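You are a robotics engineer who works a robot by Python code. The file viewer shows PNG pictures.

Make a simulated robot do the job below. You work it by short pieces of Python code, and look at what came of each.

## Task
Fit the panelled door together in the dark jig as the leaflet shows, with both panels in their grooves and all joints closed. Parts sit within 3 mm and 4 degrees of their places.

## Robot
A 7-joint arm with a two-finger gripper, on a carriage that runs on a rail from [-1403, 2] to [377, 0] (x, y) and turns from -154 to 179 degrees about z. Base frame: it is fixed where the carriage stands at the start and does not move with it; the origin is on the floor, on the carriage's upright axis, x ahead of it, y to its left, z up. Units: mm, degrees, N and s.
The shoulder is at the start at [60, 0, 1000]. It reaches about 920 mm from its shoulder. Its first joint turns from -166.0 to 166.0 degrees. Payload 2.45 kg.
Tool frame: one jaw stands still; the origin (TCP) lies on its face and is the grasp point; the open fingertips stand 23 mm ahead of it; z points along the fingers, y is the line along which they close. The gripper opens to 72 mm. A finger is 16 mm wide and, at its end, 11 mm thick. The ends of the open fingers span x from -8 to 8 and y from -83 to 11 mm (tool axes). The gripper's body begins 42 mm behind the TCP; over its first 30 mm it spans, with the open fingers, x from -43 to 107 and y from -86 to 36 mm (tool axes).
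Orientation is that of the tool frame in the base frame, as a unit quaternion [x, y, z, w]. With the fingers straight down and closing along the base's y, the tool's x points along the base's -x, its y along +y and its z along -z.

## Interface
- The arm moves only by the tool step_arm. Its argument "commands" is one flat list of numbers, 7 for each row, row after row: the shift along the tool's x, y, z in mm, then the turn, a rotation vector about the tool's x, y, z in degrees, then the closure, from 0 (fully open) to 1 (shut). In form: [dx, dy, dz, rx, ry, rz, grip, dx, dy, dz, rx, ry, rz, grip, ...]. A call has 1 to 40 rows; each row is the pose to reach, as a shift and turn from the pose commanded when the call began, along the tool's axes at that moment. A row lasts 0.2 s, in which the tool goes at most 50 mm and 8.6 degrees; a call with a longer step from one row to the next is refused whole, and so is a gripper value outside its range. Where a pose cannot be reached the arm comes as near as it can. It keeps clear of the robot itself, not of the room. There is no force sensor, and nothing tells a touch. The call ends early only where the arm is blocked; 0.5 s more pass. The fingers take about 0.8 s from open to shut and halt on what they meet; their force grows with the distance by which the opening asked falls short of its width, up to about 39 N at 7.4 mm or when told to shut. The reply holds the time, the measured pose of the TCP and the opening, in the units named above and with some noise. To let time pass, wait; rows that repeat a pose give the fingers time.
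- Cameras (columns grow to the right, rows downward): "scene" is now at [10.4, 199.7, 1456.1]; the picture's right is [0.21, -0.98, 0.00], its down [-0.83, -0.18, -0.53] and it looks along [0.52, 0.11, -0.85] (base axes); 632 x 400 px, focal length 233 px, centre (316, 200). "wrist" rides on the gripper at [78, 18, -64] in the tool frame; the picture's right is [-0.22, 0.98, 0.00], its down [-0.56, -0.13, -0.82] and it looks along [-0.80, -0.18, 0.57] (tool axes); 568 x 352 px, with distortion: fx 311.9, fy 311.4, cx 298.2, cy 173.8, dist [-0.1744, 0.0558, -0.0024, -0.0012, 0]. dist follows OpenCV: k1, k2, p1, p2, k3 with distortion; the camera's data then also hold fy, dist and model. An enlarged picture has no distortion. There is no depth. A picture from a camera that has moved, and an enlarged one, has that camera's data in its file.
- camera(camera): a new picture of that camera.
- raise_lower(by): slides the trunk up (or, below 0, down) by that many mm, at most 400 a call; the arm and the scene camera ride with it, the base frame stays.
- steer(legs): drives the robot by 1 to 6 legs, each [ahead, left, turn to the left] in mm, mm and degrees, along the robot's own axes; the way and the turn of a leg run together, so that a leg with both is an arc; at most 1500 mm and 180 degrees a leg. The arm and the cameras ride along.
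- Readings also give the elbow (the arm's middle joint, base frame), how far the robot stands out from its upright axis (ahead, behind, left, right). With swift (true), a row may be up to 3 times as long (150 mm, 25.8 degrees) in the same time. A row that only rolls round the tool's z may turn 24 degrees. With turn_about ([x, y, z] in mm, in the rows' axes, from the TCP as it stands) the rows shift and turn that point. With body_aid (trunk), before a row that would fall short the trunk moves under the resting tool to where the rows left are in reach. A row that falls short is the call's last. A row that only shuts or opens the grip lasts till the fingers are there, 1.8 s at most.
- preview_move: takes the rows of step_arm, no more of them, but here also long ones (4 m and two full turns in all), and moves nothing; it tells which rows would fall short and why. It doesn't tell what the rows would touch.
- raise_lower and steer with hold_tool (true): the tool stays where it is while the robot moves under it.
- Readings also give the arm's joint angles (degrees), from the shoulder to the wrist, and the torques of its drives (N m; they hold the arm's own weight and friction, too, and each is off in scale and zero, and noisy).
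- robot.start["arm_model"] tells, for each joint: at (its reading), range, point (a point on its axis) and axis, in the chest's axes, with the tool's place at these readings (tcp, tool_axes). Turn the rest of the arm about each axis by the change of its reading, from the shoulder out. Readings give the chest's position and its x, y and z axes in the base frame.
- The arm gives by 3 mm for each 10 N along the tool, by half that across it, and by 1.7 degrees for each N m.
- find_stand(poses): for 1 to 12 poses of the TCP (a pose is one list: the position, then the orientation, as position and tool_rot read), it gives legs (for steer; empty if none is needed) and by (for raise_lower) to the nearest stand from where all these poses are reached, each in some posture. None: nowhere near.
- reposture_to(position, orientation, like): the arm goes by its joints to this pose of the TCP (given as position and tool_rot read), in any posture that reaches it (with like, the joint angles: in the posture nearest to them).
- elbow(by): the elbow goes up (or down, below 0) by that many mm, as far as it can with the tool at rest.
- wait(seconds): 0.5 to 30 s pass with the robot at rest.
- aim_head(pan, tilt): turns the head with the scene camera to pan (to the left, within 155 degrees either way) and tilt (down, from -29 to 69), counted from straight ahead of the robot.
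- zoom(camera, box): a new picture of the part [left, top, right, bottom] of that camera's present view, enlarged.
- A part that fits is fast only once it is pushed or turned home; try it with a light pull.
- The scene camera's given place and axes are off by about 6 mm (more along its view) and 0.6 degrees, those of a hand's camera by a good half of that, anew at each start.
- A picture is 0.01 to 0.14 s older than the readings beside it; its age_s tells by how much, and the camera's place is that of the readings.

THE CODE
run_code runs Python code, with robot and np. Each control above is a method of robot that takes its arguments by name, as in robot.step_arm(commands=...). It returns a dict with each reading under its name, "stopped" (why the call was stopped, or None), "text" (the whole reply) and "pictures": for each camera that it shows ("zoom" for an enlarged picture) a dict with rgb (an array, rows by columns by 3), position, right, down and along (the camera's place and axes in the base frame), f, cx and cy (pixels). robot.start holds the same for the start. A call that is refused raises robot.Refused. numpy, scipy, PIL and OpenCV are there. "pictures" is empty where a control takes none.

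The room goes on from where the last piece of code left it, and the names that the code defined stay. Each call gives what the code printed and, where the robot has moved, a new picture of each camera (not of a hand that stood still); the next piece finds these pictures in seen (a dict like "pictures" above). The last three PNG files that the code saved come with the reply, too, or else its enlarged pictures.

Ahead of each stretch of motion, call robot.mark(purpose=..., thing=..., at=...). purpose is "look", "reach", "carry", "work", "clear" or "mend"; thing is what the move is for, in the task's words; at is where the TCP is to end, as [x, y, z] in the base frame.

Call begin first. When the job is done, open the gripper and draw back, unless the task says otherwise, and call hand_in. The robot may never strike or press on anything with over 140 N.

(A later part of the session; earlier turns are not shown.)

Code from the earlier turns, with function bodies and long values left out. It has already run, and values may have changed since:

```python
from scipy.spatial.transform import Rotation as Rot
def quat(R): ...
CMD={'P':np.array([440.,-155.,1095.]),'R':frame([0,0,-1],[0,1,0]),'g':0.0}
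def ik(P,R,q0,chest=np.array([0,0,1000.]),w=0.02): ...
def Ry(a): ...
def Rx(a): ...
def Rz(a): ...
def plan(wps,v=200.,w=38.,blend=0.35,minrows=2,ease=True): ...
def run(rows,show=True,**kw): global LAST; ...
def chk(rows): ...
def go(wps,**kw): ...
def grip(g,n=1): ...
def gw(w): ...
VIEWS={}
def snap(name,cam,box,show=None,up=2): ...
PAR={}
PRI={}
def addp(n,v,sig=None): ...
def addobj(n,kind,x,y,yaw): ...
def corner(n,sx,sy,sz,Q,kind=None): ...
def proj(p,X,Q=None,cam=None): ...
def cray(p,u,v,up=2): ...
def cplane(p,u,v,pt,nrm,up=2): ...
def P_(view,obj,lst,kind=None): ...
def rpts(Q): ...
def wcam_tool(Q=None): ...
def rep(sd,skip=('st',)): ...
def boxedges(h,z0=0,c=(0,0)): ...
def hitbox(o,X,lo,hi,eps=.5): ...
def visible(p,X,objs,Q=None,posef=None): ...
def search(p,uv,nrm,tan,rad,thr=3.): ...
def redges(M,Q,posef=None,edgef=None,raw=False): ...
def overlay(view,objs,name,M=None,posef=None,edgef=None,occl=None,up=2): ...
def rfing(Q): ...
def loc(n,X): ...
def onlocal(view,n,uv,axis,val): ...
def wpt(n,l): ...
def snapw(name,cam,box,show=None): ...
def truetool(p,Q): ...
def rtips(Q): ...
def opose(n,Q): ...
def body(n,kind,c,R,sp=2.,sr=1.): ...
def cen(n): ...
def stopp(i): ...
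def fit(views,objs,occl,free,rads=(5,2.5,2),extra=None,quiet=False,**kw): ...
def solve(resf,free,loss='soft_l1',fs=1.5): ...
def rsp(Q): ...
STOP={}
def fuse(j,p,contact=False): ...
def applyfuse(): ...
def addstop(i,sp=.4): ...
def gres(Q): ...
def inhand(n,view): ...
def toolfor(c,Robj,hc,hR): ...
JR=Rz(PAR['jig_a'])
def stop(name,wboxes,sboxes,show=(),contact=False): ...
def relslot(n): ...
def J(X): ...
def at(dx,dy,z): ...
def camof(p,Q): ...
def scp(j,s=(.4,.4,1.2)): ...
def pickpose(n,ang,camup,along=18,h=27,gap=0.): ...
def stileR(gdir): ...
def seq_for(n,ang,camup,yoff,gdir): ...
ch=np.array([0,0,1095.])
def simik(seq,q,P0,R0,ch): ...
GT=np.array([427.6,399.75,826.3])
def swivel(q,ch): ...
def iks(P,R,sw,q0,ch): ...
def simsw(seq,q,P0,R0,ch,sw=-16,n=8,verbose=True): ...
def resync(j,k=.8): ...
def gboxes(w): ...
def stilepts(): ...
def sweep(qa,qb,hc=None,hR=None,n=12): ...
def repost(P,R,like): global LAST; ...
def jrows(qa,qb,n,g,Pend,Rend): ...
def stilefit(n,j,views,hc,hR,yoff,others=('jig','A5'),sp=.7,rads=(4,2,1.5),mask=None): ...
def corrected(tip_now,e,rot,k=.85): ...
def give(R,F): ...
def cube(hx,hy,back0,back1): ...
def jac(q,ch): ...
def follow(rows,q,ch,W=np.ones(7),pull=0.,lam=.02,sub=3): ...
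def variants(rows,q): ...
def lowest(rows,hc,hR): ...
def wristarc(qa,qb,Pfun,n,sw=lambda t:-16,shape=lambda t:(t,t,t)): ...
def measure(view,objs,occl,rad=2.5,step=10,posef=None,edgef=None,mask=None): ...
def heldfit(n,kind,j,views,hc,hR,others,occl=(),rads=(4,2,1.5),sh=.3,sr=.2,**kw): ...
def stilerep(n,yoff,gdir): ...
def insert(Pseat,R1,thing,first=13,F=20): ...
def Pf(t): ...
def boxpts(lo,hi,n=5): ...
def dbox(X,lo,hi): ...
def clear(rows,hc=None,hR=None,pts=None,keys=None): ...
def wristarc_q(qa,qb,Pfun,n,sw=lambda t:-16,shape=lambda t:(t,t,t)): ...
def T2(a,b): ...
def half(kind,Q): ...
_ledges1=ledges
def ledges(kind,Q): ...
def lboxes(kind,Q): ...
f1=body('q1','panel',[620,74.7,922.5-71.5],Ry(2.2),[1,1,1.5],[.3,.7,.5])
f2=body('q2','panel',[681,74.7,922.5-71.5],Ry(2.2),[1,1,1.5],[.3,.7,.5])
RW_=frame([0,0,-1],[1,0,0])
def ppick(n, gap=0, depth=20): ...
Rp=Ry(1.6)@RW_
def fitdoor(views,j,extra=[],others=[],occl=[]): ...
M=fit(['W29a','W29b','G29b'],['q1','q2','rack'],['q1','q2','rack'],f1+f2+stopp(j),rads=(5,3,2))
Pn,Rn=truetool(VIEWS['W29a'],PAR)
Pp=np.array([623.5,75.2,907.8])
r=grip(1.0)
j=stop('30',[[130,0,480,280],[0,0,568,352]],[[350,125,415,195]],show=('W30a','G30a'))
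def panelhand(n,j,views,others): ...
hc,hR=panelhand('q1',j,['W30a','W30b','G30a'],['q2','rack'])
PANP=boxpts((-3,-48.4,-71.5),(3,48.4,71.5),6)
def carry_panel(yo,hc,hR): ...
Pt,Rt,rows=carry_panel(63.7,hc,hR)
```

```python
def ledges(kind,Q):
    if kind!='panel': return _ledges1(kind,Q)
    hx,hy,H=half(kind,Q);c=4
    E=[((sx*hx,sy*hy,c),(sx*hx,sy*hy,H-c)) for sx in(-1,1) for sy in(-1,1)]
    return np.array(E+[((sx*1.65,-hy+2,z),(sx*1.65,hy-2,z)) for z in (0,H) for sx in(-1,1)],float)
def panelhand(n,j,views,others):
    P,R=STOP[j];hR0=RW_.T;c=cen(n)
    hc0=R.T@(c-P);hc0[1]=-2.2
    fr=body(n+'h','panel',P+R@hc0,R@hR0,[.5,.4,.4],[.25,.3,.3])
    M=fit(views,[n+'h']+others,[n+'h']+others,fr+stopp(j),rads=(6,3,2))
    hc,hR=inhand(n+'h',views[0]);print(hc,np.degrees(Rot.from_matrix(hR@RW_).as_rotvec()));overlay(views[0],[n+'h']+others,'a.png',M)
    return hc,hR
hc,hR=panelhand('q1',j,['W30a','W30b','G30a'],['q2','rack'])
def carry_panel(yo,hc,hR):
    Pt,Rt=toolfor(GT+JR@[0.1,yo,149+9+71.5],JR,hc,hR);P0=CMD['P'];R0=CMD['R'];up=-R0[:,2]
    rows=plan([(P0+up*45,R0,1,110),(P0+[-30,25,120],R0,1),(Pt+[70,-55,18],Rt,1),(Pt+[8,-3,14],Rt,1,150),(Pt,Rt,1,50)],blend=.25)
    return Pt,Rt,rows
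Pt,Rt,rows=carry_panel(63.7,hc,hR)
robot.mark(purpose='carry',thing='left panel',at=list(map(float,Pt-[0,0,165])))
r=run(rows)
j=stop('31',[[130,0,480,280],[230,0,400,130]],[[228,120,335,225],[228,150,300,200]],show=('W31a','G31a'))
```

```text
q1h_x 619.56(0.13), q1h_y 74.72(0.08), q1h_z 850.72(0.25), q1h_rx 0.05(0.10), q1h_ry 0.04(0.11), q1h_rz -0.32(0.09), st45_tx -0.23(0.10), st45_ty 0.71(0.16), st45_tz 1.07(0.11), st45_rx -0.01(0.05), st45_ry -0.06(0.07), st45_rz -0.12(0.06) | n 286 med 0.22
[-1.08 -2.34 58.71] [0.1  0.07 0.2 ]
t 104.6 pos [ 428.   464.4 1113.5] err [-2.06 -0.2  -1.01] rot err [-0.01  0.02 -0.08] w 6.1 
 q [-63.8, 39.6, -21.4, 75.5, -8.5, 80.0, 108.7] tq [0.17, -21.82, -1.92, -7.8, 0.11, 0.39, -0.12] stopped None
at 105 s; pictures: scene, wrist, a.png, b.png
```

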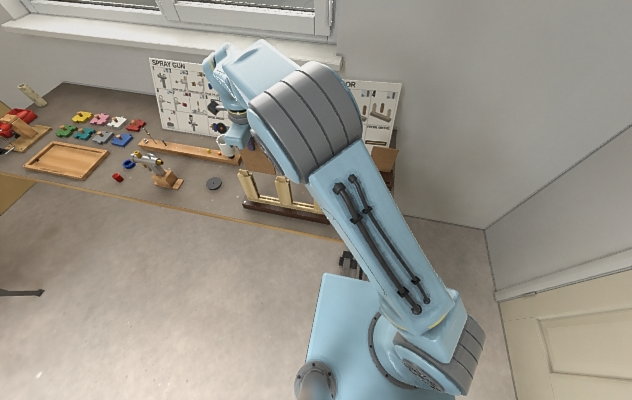

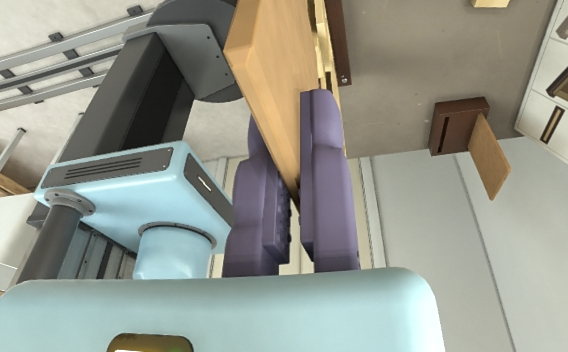

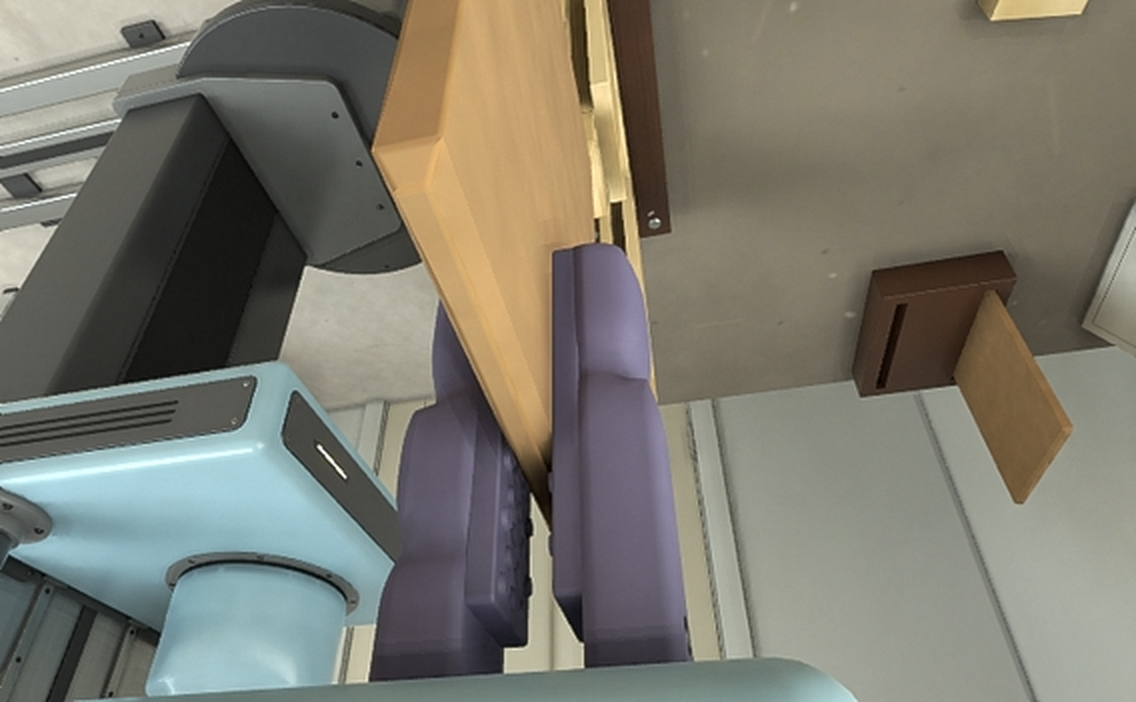

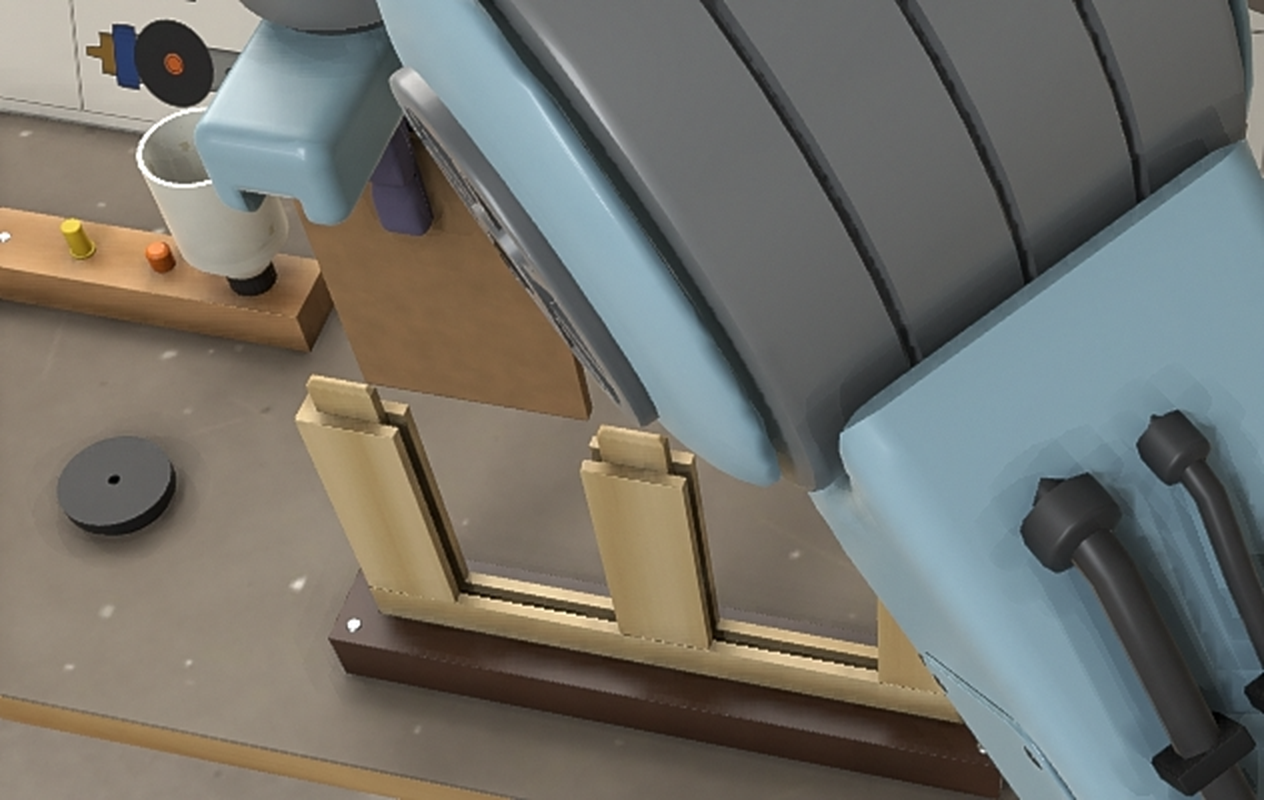

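```python
def panelfit(n,j,views,hc,hR,yo,others,occl=(),freeH=False,rads=(5,3,2),PH0=None,mask=None):
    PH0=PH0 or PAR['PH'];P,R=STOP[j];hct=hc+hR@[0,0,PH0/2]
    fr=body(n,'panel',P+R@(hct-hR@[0,0,PAR['PH']/2]),R@hR,5,3)
    def link(Q):
        P_,R_=truetool(VIEWS[views[0]],Q);c=np.array([Q[n+'_'+k] for k in 'xyz']);Rn=opose(n,Q)[1]
        return np.r_[(R_.T@(c+Rn[:,2]*Q['PH']/2-P_)-hct)/.25,np.degrees(Rot.from_matrix(R_.T@Rn@hR.T).as_rotvec())/.15]
    if freeH: PRI['PH']=(143.5,2)
    M=fit(views,[n]+others,[n]+others+list(occl),fr+scp(j)+stopp(j)+(['PH'] if freeH else []),rads=rads,extra=link,mask=mask)
    o,Rn=opose(n,PAR);e=JR.T@(o-GT)-[0,yo,0];rot=np.degrees(Rot.from_matrix(Rn@JR.T).as_rotvec());print('bottom',e,'rot',rot)
    return M,o,e,rot
snapw('W31c','wrist',[330,0,568,230]);applyfuse()
M,tip,e,rot=panelfit('q1p',j,['W31a','W31b','W31c','G31a','G31b'],hc,hR,63.7,['jig','A5','L','Mm','Rr','rack','q2','B'],freeH=True,PH0=143)
overlay('G31b',['q1p','L','Mm'],'a.png',M);overlay('W31b',['q1p','L','Mm','Rr','jig','A5'],'b.png',M)
```

```text
q1p_x 425.99(0.07), q1p_y 463.66(0.07), q1p_z 1054.96(0.16), q1p_rx -0.09(0.06), q1p_ry -0.15(0.05), q1p_rz 0.08(0.04), sc46_x 0.54(0.11), sc46_y 0.00(0.08), sc46_z 0.16(0.18), st46_tx -1.14(0.09), st46_ty 0.33(0.10), st46_tz -0.19(0.21), st46_rx -0.16(0.02), st46_ry -0.07(0.02), st46_rz -0.00(0.01), PH 143.49(0.27) | n 1061 med 0.33
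bottom [ -1.55  -0.01 156.92] rot [-0.17 -0.15  0.02]
at 105 s; pictures: a.png, b.png
```

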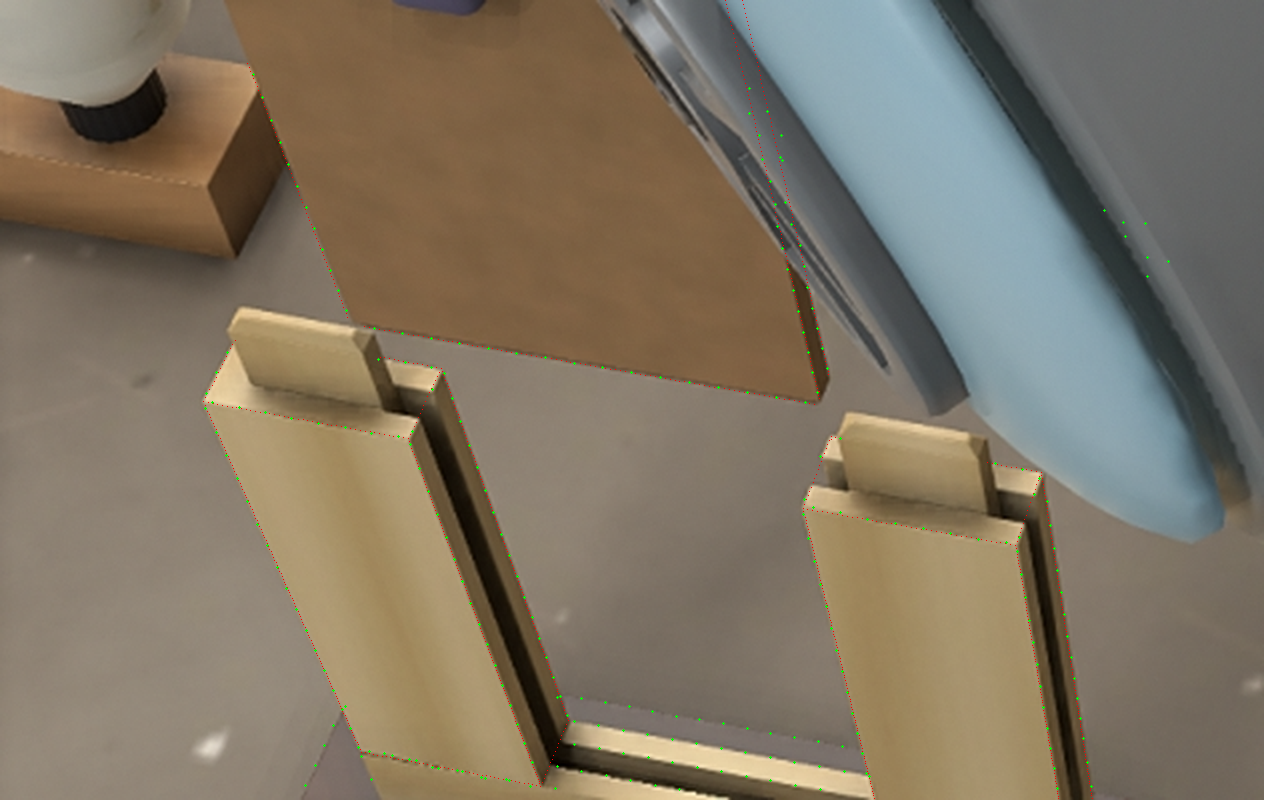

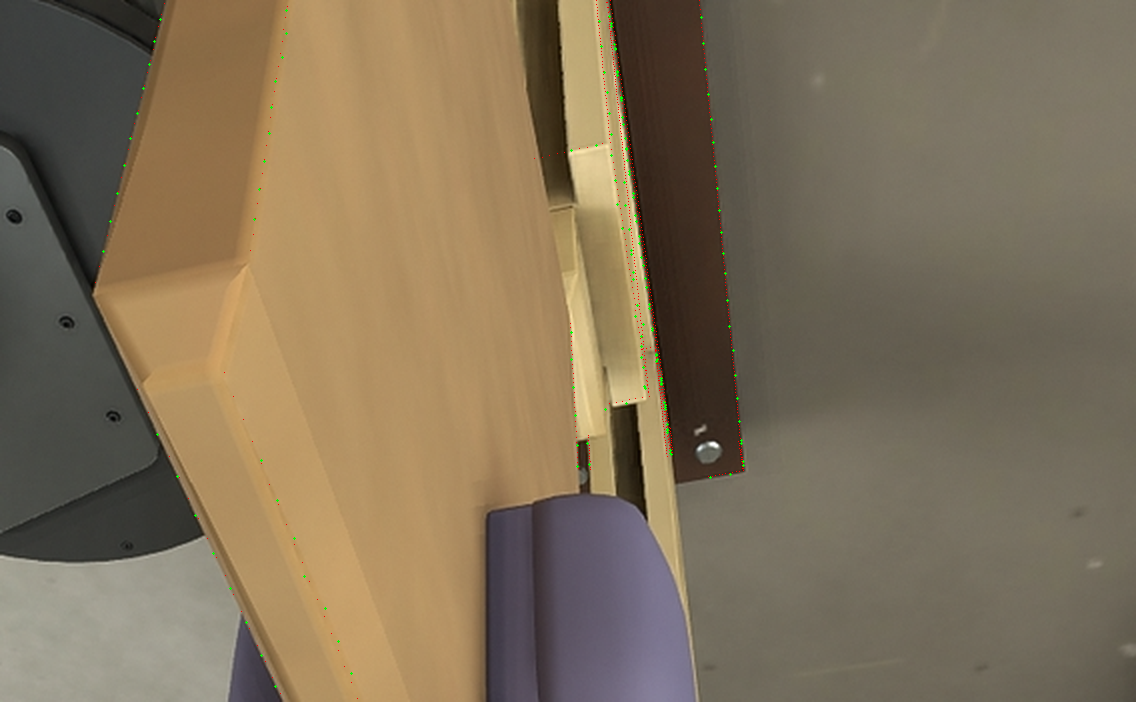

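```python
P1,R1=corrected(tip,np.array([-1.25,0,0]),rot,.6);Pz=P1-[0,0,e[2]]   # TCP with the foot level with the rail's top
r=go([(Pz+[0,0,152],R1,1,20),(Pz+[0,0,135],R1,1,30)],blend=.15)
j=stop('32',[[130,0,480,280],[230,0,400,130],[330,0,568,230]],[[228,130,335,228],[228,152,300,202]],show=(),contact=True)
hc=hc+hR@[0,0,(143-PAR['PH'])/2]
M,tip,e,rot=panelfit('q1p',j,['W32a','W32b','W32c','G32a','G32b'],hc,hR,63.7,['jig','A5','L','Mm','Rr','rack','q2','B'])
overlay('G32b',['q1p','L','Mm'],'a.png',M);overlay('W32b',['q1p','L','Mm','Rr','jig','A5'],'b.png',M)
```

```text
t 106.2 pos [ 430.7  464.7 1090.7] err [-0.82  0.34 -1.89] rot err [-0.12 -0.07 -0.07] w 6.1 
 q [-63.6, 40.9, -21.1, 77.1, -6.7, 76.4, 109.4] tq [0.24, -22.04, -2.1, -7.74, 0.16, 0.31, -0.11] stopped None
q1p_x 428.68(0.05), q1p_y 463.84(0.06), q1p_z 1032.12(0.15), q1p_rx -0.02(0.07), q1p_ry -0.07(0.05), q1p_rz 0.06(0.05), sc47_x 0.89(0.11), sc47_y 0.26(0.08), sc47_z -0.51(0.18), st47_tx 0.30(0.07), st47_ty 0.67(0.11), st47_tz 0.22(0.14), st47_rx -0.29(0.02), st47_ry 0.10(0.02), st47_rz -0.08(0.01) | n 1082 med 0.32
bottom [  1.04   0.3  134.08] rot [-0.07 -0.07  0.02]
at 106 s; pictures: scene, wrist, a.png, b.png
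```

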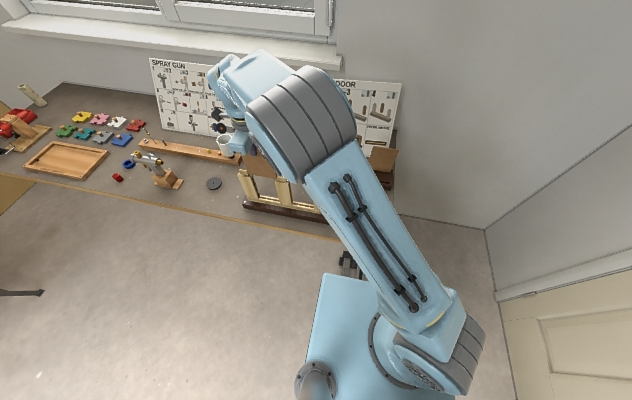

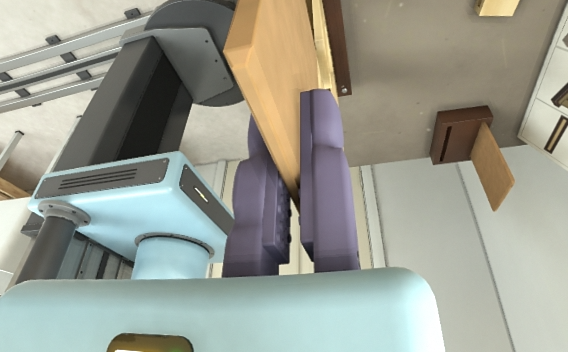

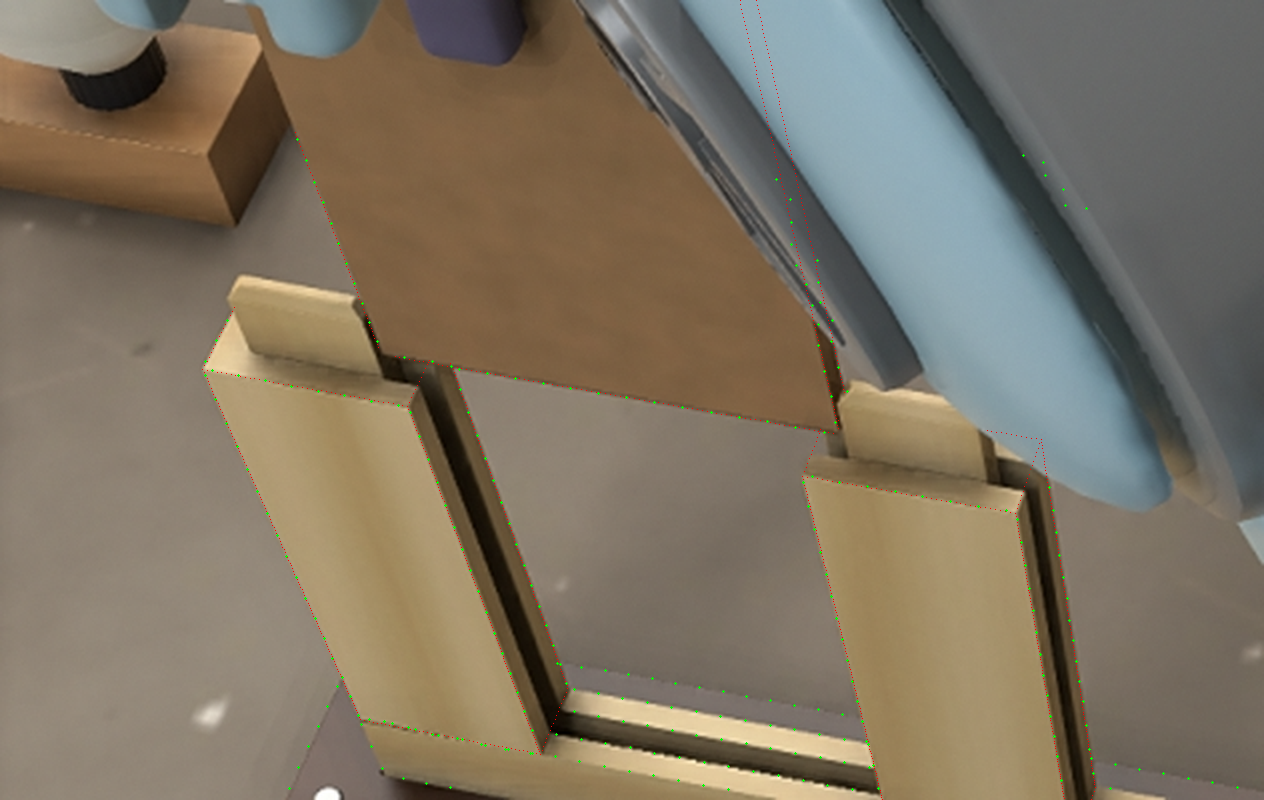

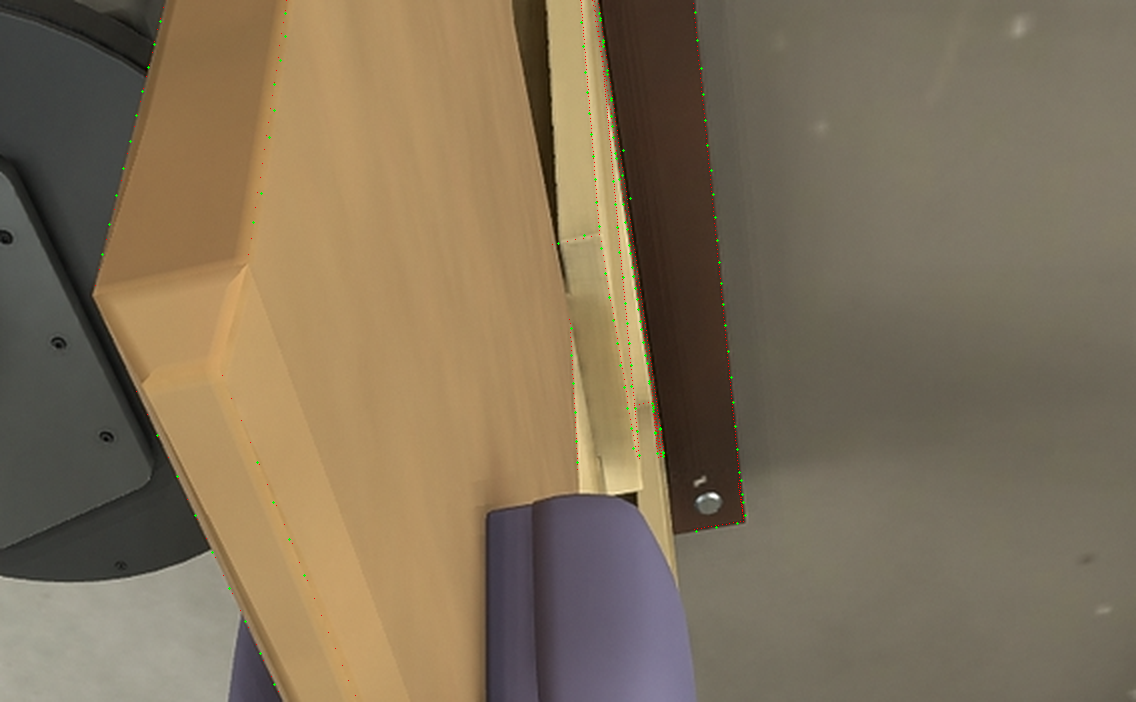

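```python
Pz=CMD['P']-[0.5,0.1,e[2]];R1=CMD['R']
def zerr(r): return r['position'][2]-CMD['P'][2]
def slide_panel(Pz,R1,thing):
    r=go([(Pz+[0,0,122],R1,1,20)],blend=.1)
    if zerr(r)>2: print('RESISTANCE');return r
    r=go([(Pz+[0,0,8],R1,1,70),(Pz+[0,0,-4],R1,1,20)],blend=.2)
    if zerr(r)>2: print('RESISTANCE');return r
    robot.mark(purpose='work',thing=thing,at=list(map(float,Pz-[0,0,7.3])))
    return go([(Pz+[0,0,-11],R1,1,12)],blend=.1)
r=slide_panel(Pz,R1,'left panel');print(Pz)
j=stop('33',[[130,0,480,280]],[[228,150,335,228]],show=('G33a','W33a'),contact=True)
```

```text
t 107.4 pos [ 429.2  465.  1080.8] err [-1.82  0.74  0.29] rot err [-0.12 -0.07 -0.07] w 6.1 
 q [-63.6, 41.5, -20.9, 78.2, -5.7, 74.4, 109.9] tq [-0.61, -22.24, -1.94, -7.67, 0.08, 0.28, -0.1] stopped None
t 110.5 pos [431.1 464.  953.7] err [ 0.08 -0.26 -0.81] rot err [-0.12 -0.07 -0.07] w 6.1 
 q [-62.4, 50.6, -18.4, 84.2, 3.8, 56.5, 112.7] tq [-0.16, -23.7, -2.43, -6.3, 0.08, 0.14, -0.03] stopped None
t 111.5 pos [430.5 464.1 951.1] err [-0.52 -0.16  3.59] rot err [-0.04  0.01 -0.07] w 6.1 
 q [-62.3, 50.9, -18.3, 84.3, 4.3, 55.7, 112.7] tq [-0.07, -20.16, -0.96, -5.3, 0.23, -0.01, -0.15] stopped None
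[431.02 464.26 958.51]
at 112 s; pictures: scene, wrist, b.png, a.png
```

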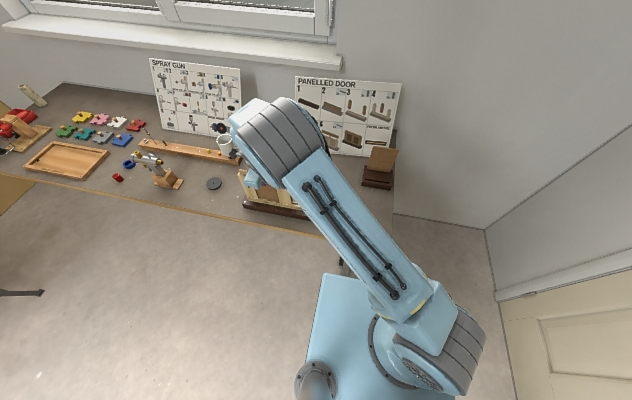

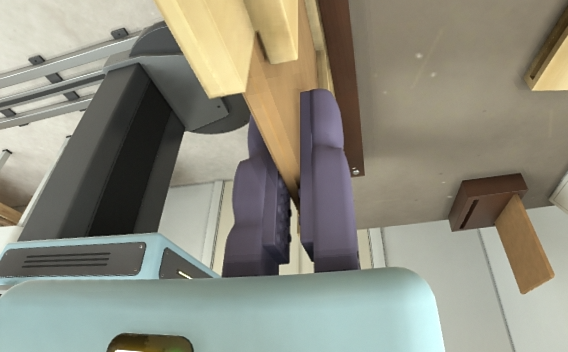

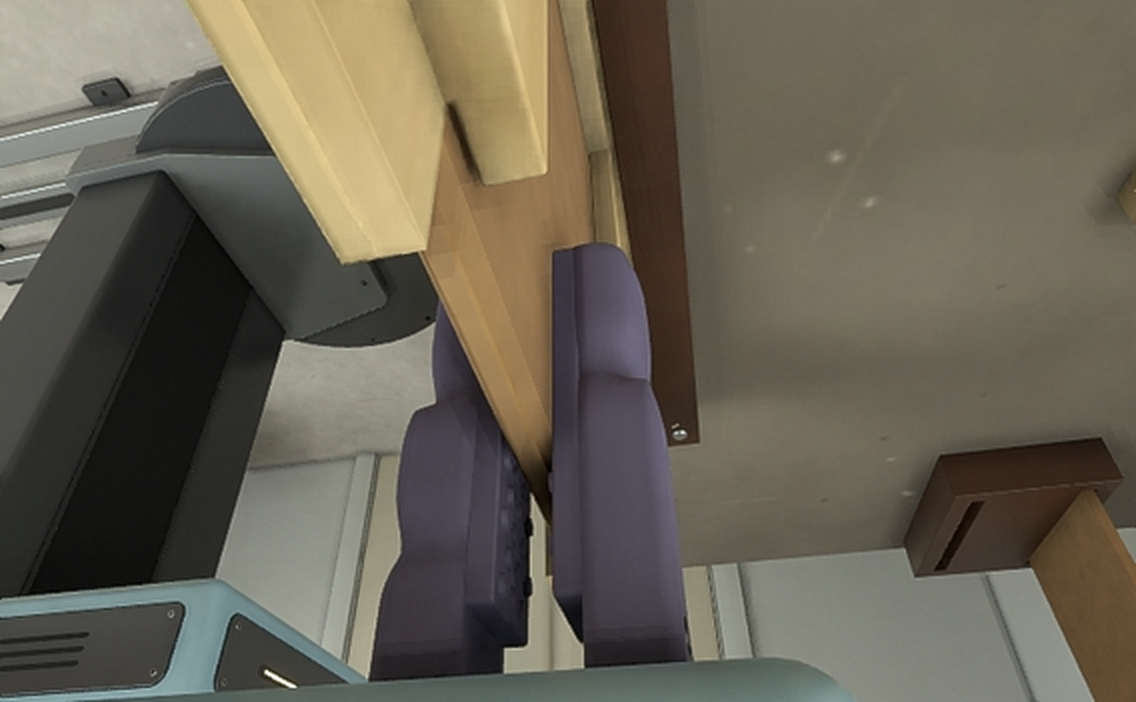

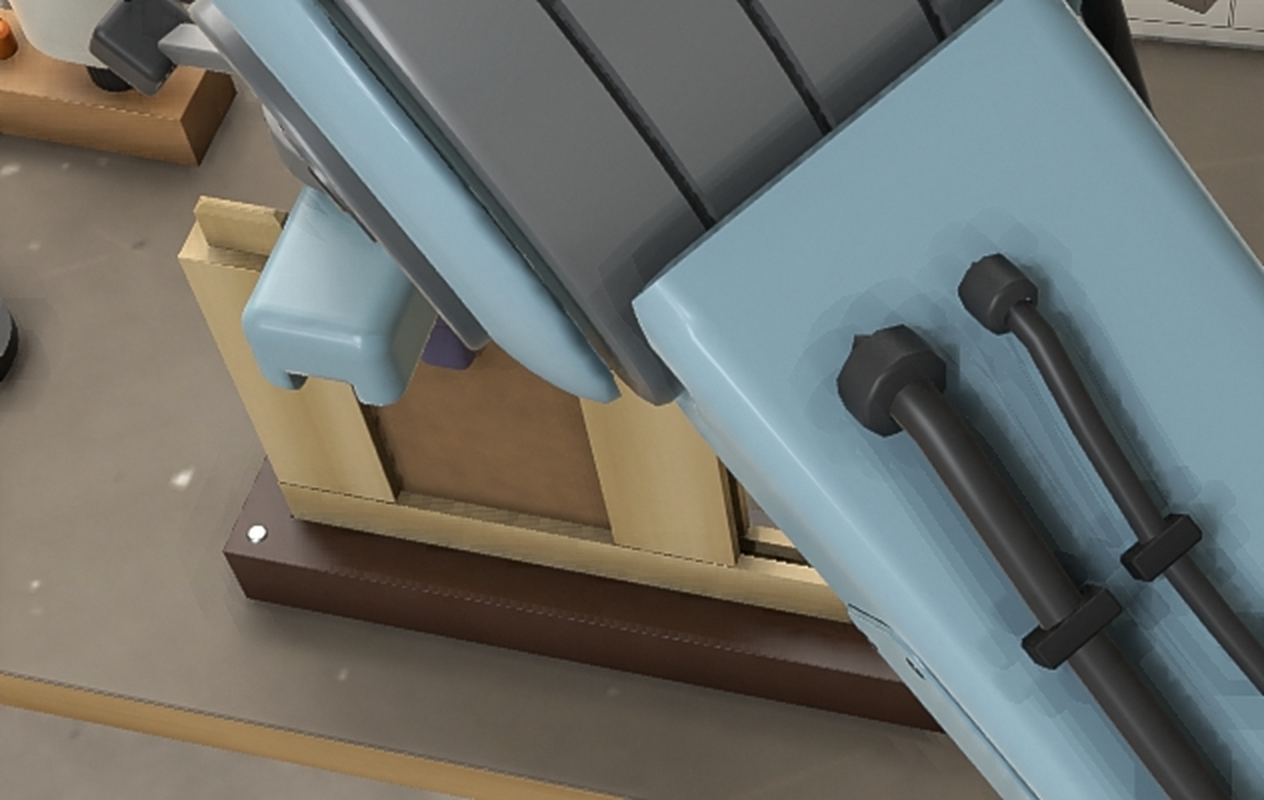

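```python
Ps=Pz-[0.2,0,7.2];Ph=np.array([687.3,74.8,957])
robot.mark(purpose='clear',thing='left panel',at=list(map(float,Ps+[3,0,60])))
r=run([(Ps,R1,1),(Ps,R1,gw(18)),(Ps+[2.5,0,1],R1,gw(18)),(Ps+[4,0,8],R1,gw(18))])
robot.mark(purpose='reach',thing='rear panel',at=[683.3,74.8,908])
rows=plan([(Ps+[5,-2,68],R1,gw(18),150),(np.array([560,280,1020.]),R1,gw(18)),(Ph+[-8,10,28],Rp,gw(18)),(Ph,Rp,gw(18),80)],blend=.25)
clear(rows,keys=['mid','left','right']);t_=chk(rows);print(t_)
if 'every' in t_: r=run(rows)
j=stop('34',[[130,0,480,280],[0,0,568,352]],[[232,160,345,235],[350,125,415,195]],show=('W34a','G34a'))
M=fit(['W34a','W34b','G34b'],['q2','rack'],['q2','rack'],f2+stopp(j),rads=(5,3,2))
Pn,Rn=truetool(VIEWS['W34a'],PAR);print('true-cmd',Pn-CMD['P'],np.degrees(Rot.from_matrix(Rn@CMD['R'].T).as_rotvec()),'in q2',loc('q2',Pn),'top',wpt('q2',[0,0,PAR['PH']]))
```

```text
t 112.9 pos [433.8 464.5 960.3] err [-1.02  0.24  0.99] rot err [-0.04  0.01 -0.07] w 18.1 
 q [-62.1, 50.4, -18.5, 83.6, 3.5, 57.2, 112.2] tq [-0.47, -23.3, -2.53, -6.99, 0.02, 0.4, -0.13] stopped None
   right [137, 142, 145, 137, 111, 83, 67, 71, 90, 103, 117, 140, 169, 198, 218, 228, 230, 230]
   left [32, 33, 48, 69, 98, 126, 154, 185, 216, 248, 280, 313, 347, 381, 404, 415, 417, 418]
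   mid [34, 33, 35, 23, 21, 31, 60, 94, 129, 159, 191, 223, 258, 292, 315, 326, 328, 329]
every row is in reach
t 116.8 pos [688.9  75.6 958.1] err [1.6 0.8 1.1] rot err [-0.08 -0.06  0.  ] w 18.1 
 q [-15.4, 55.5, -16.6, 71.7, -1.6, 66.3, 68.0] tq [-0.18, -26.03, -1.97, -6.71, 0.09, 0.3, -0.08] stopped None
q2_x 679.41(0.13), q2_y 74.76(0.08), q2_z 850.33(0.18), q2_rx 0.07(0.10), q2_ry -0.21(0.11), q2_rz -0.07(0.12), st52_tx -0.70(0.23), st52_ty 0.47(0.27), st52_tz 0.21(0.25), st52_rx 0.06(0.08), st52_ry 0.01(0.07), st52_rz 0.05(0.08) | n 230 med 0.29
true-cmd [0.04 0.6  0.64] [-0.02 -0.11  0.14] in q2 [  4.18   0.77 179.26] top [681.91  74.67 922.03]
at 117 s; pictures: scene, wrist, a.png, b.png
```

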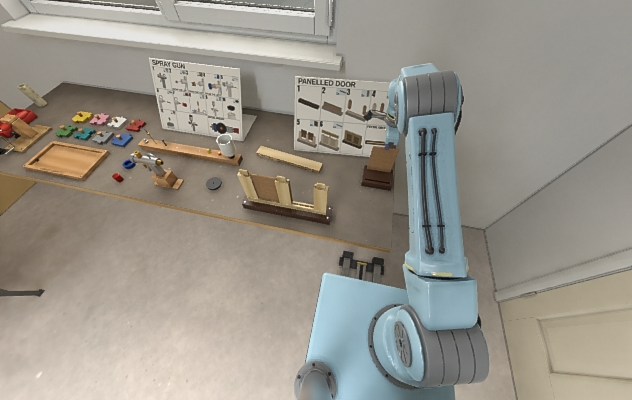

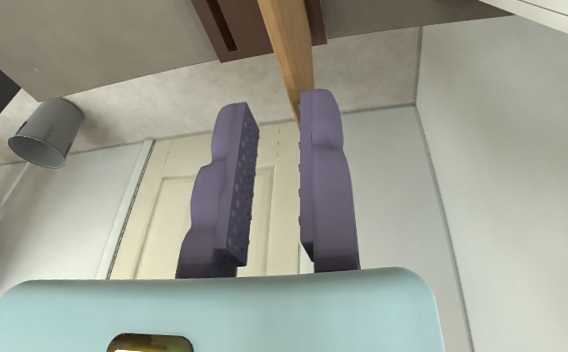

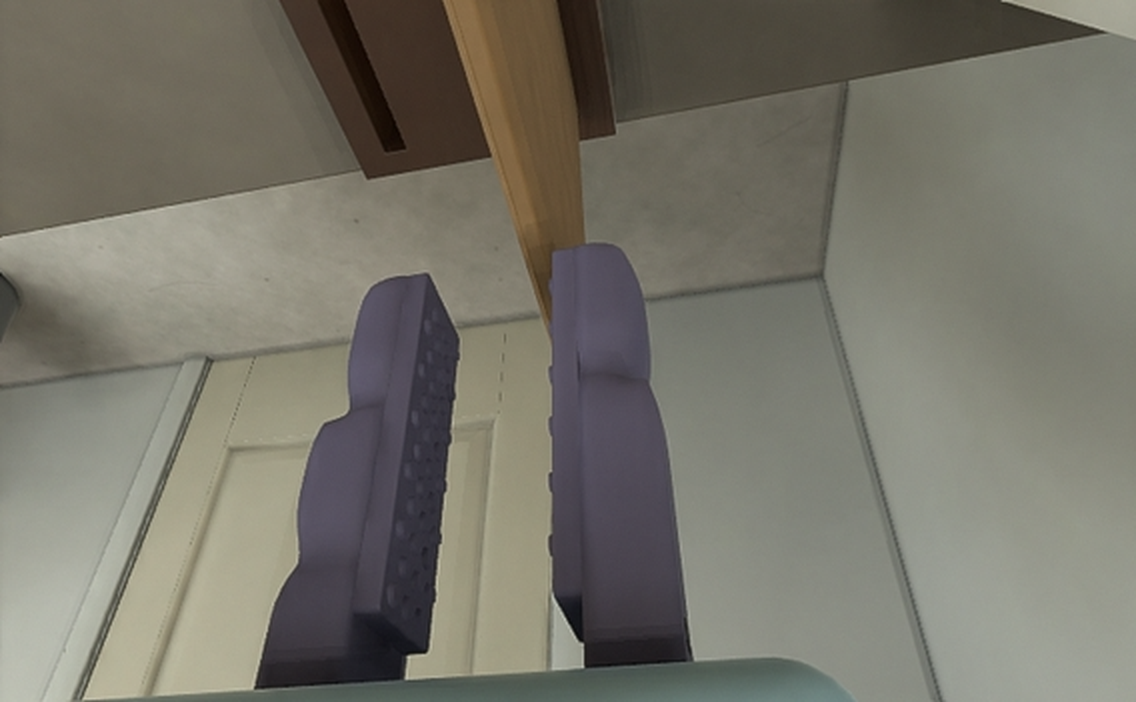

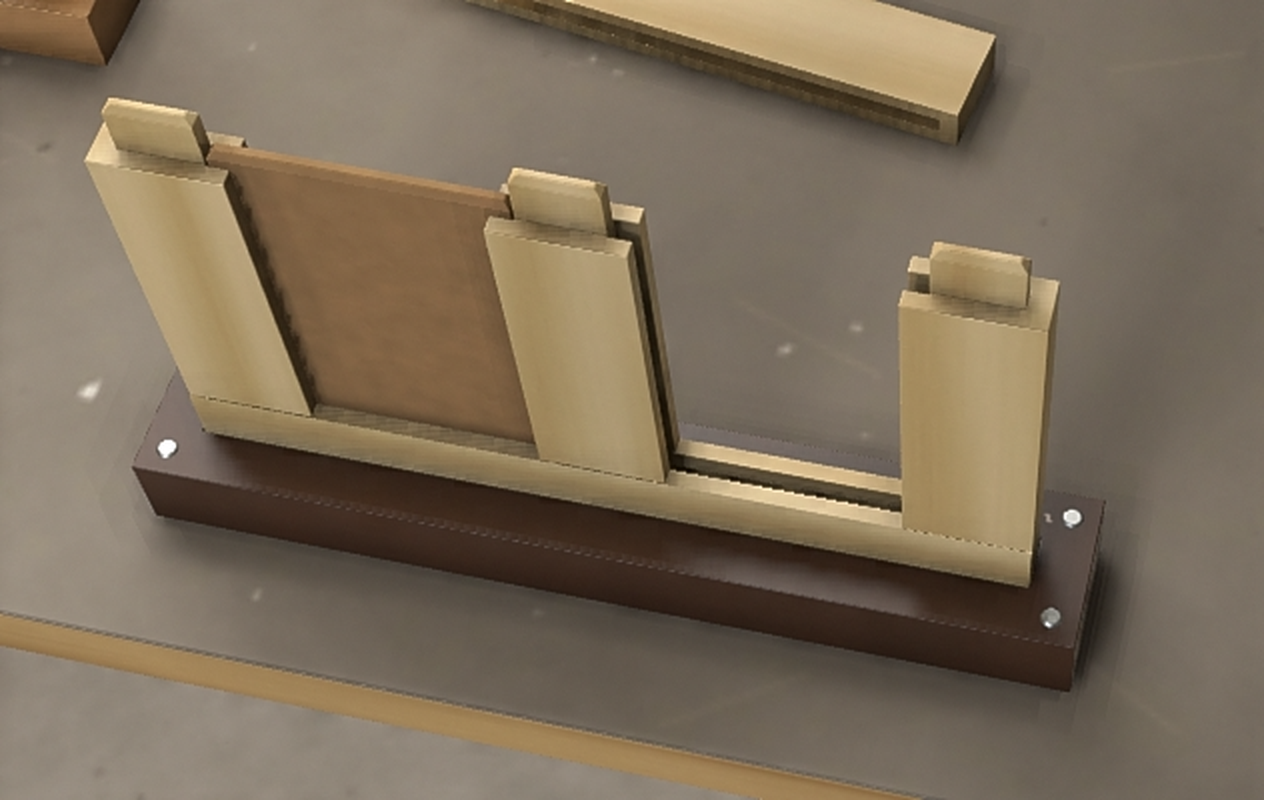

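```python
fp=body('PL','panel',GT+JR@[.1,63.7,-7.4+PAR['PH']/2],JR,[.4,.6,.5],.3)
M=fitdoor(['G34a'],j,extra=fp,others=['PL']);print('left panel',JR.T@(cen('PL')-GT))
Pp=np.array([683.0,74.5,907.5])
r=go([(Pp+[4.2,0,12],Rp,gw(17)),(Pp+[3,0,1],Rp,gw(16),50),(Pp,Rp,gw(15),15)],v=70,blend=.15)
r=grip(1.0)
j=stop('35',[[130,0,480,280],[0,0,568,352]],[[350,125,415,195]])
hc,hR=panelhand('q2',j,['W35a','W35b','G35a'],['rack'])
```

```text
L foot [  0.89 127.76   0.07] top [  0.3  127.38 130.07] yaw 0.74
Mm foot [-0.1  -0.34  0.02] top [  0.06  -0.1  130.02] yaw 0.37
Rr foot [   0.13 -127.72    0.04] top [   0.14 -127.68  130.04] yaw -0.10
left panel [ 0.22 63.7  64.46]
t 118.9 pos [683.3  74.3 908.1] err [ 0.3 -0.2  0.6] rot err [-0.08 -0.06  0.  ] w 15.3 
 q [-15.1, 59.0, -15.8, 73.6, 1.5, 59.9, 69.2] tq [0.18, -25.69, -1.88, -6.43, -0.01, 0.36, -0.09] stopped None
t 119.7 pos [683.2  74.3 908.2] err [ 0.2 -0.2  0.7] rot err [-0.08 -0.06  0.  ] w 6.1 
 q [-15.1, 59.1, -15.8, 73.6, 1.5, 59.9, 69.2] tq [-0.08, -25.15, -2.25, -6.99, 0.03, 0.38, -0.09] stopped None
q2h_x 678.56(0.12), q2h_y 74.70(0.07), q2h_z 850.32(0.27), q2h_rx 0.22(0.09), q2h_ry -0.03(0.11), q2h_rz -0.10(0.11), st54_tx -0.51(0.17), st54_ty 0.84(0.15), st54_tz 1.06(0.18), st54_rx -0.03(0.06), st54_ry 0.00(0.08), st54_rz 0.07(0.07) | n 238 med 0.19
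[-0.34 -2.28 58.78] [-0.03  0.26  0.17]
at 120 s; pictures: scene, wrist, a.png
```

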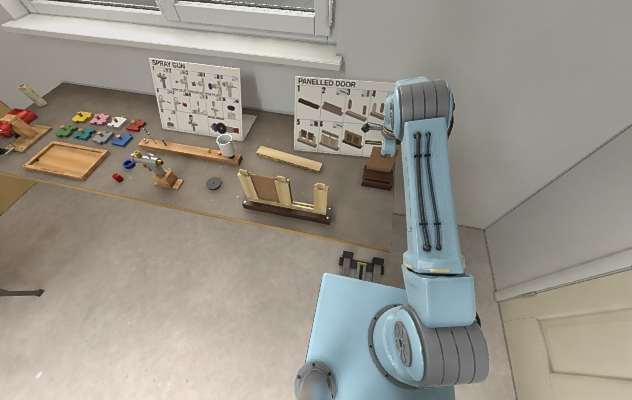

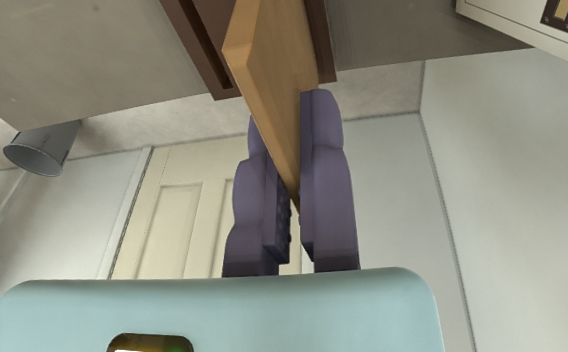

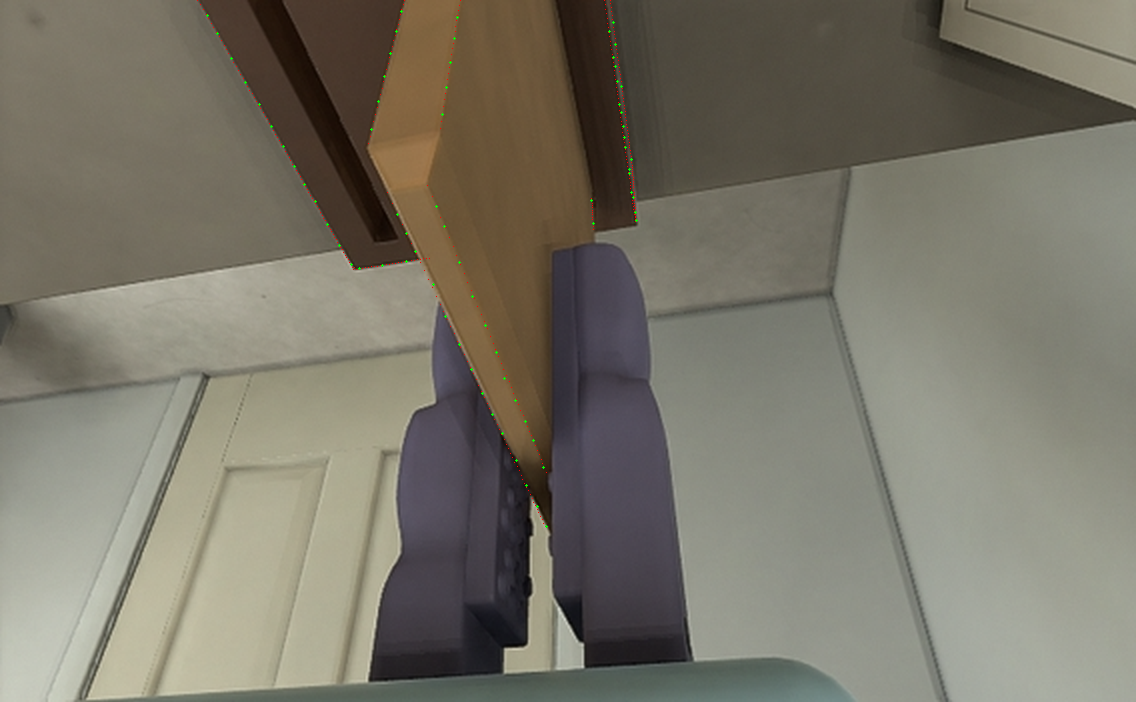

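```python
PAR['L_rz']=0;PAR['L_x']-=.4
Pt,Rt,rows=carry_panel(-63.9,hc,hR);clear(rows,hc,hR,PANP,keys=['right','mid'])
robot.mark(purpose='carry',thing='right panel',at=list(map(float,Pt-[0,0,165])))
t_=chk(rows);print(t_)
if 'every' in t_: r=run(rows)
j=stop('36',[[130,0,480,280],[230,0,400,130],[330,0,568,230]],[[228,130,345,232],[268,150,338,205]],show=('G36a',),contact=True)
M,tip,e,rot=panelfit('q2p',j,['W36a','W36b','W36c','G36a'],hc,hR,-63.9,['jig','A5','L','Mm','Rr','rack','B'],occl=['PL'])
overlay('W36b',['q2p','L','Mm','Rr','jig','A5'],'b.png',M)
```

```text
right [223, 224, 223, 220, 214, 202, 186, 157, 130, 108, 89, 71, 52, 34, 22, 15, 10, 9]
   mid [322, 323, 323, 319, 310, 291, 259, 224, 188, 154, 121, 93, 67, 41, 24, 15, 10, 9]
every row is in reach
t 123.8 pos [ 429.2  336.7 1115.8] err [-0.68  0.24  1.23] rot err [ 0.02  0.05 -0.05] w 6.1 
 q [-56.0, 26.6, -18.7, 98.3, -8.7, 66.7, 105.7] tq [0.11, -18.18, -1.12, -7.65, 0.01, 0.47, -0.11] stopped None
q2p_x 425.86(0.06), q2p_y 336.29(0.09), q2p_z 1054.70(0.21), q2p_rx 0.04(0.08), q2p_ry -0.13(0.06), q2p_rz 0.18(0.06), sc55_x 0.38(0.11), sc55_y 0.04(0.05), sc55_z -0.19(0.17), st55_tx -0.46(0.09), st55_ty 1.34(0.12), st55_tz 0.22(0.18), st55_rx -0.01(0.02), st55_ry -0.00(0.03), st55_rz -0.18(0.02) | n 755 med 0.26
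bottom [ -1.45   0.4  156.66] rot [-0.03 -0.13  0.2 ]
at 124 s; pictures: scene, wrist, a.png, b.png
```

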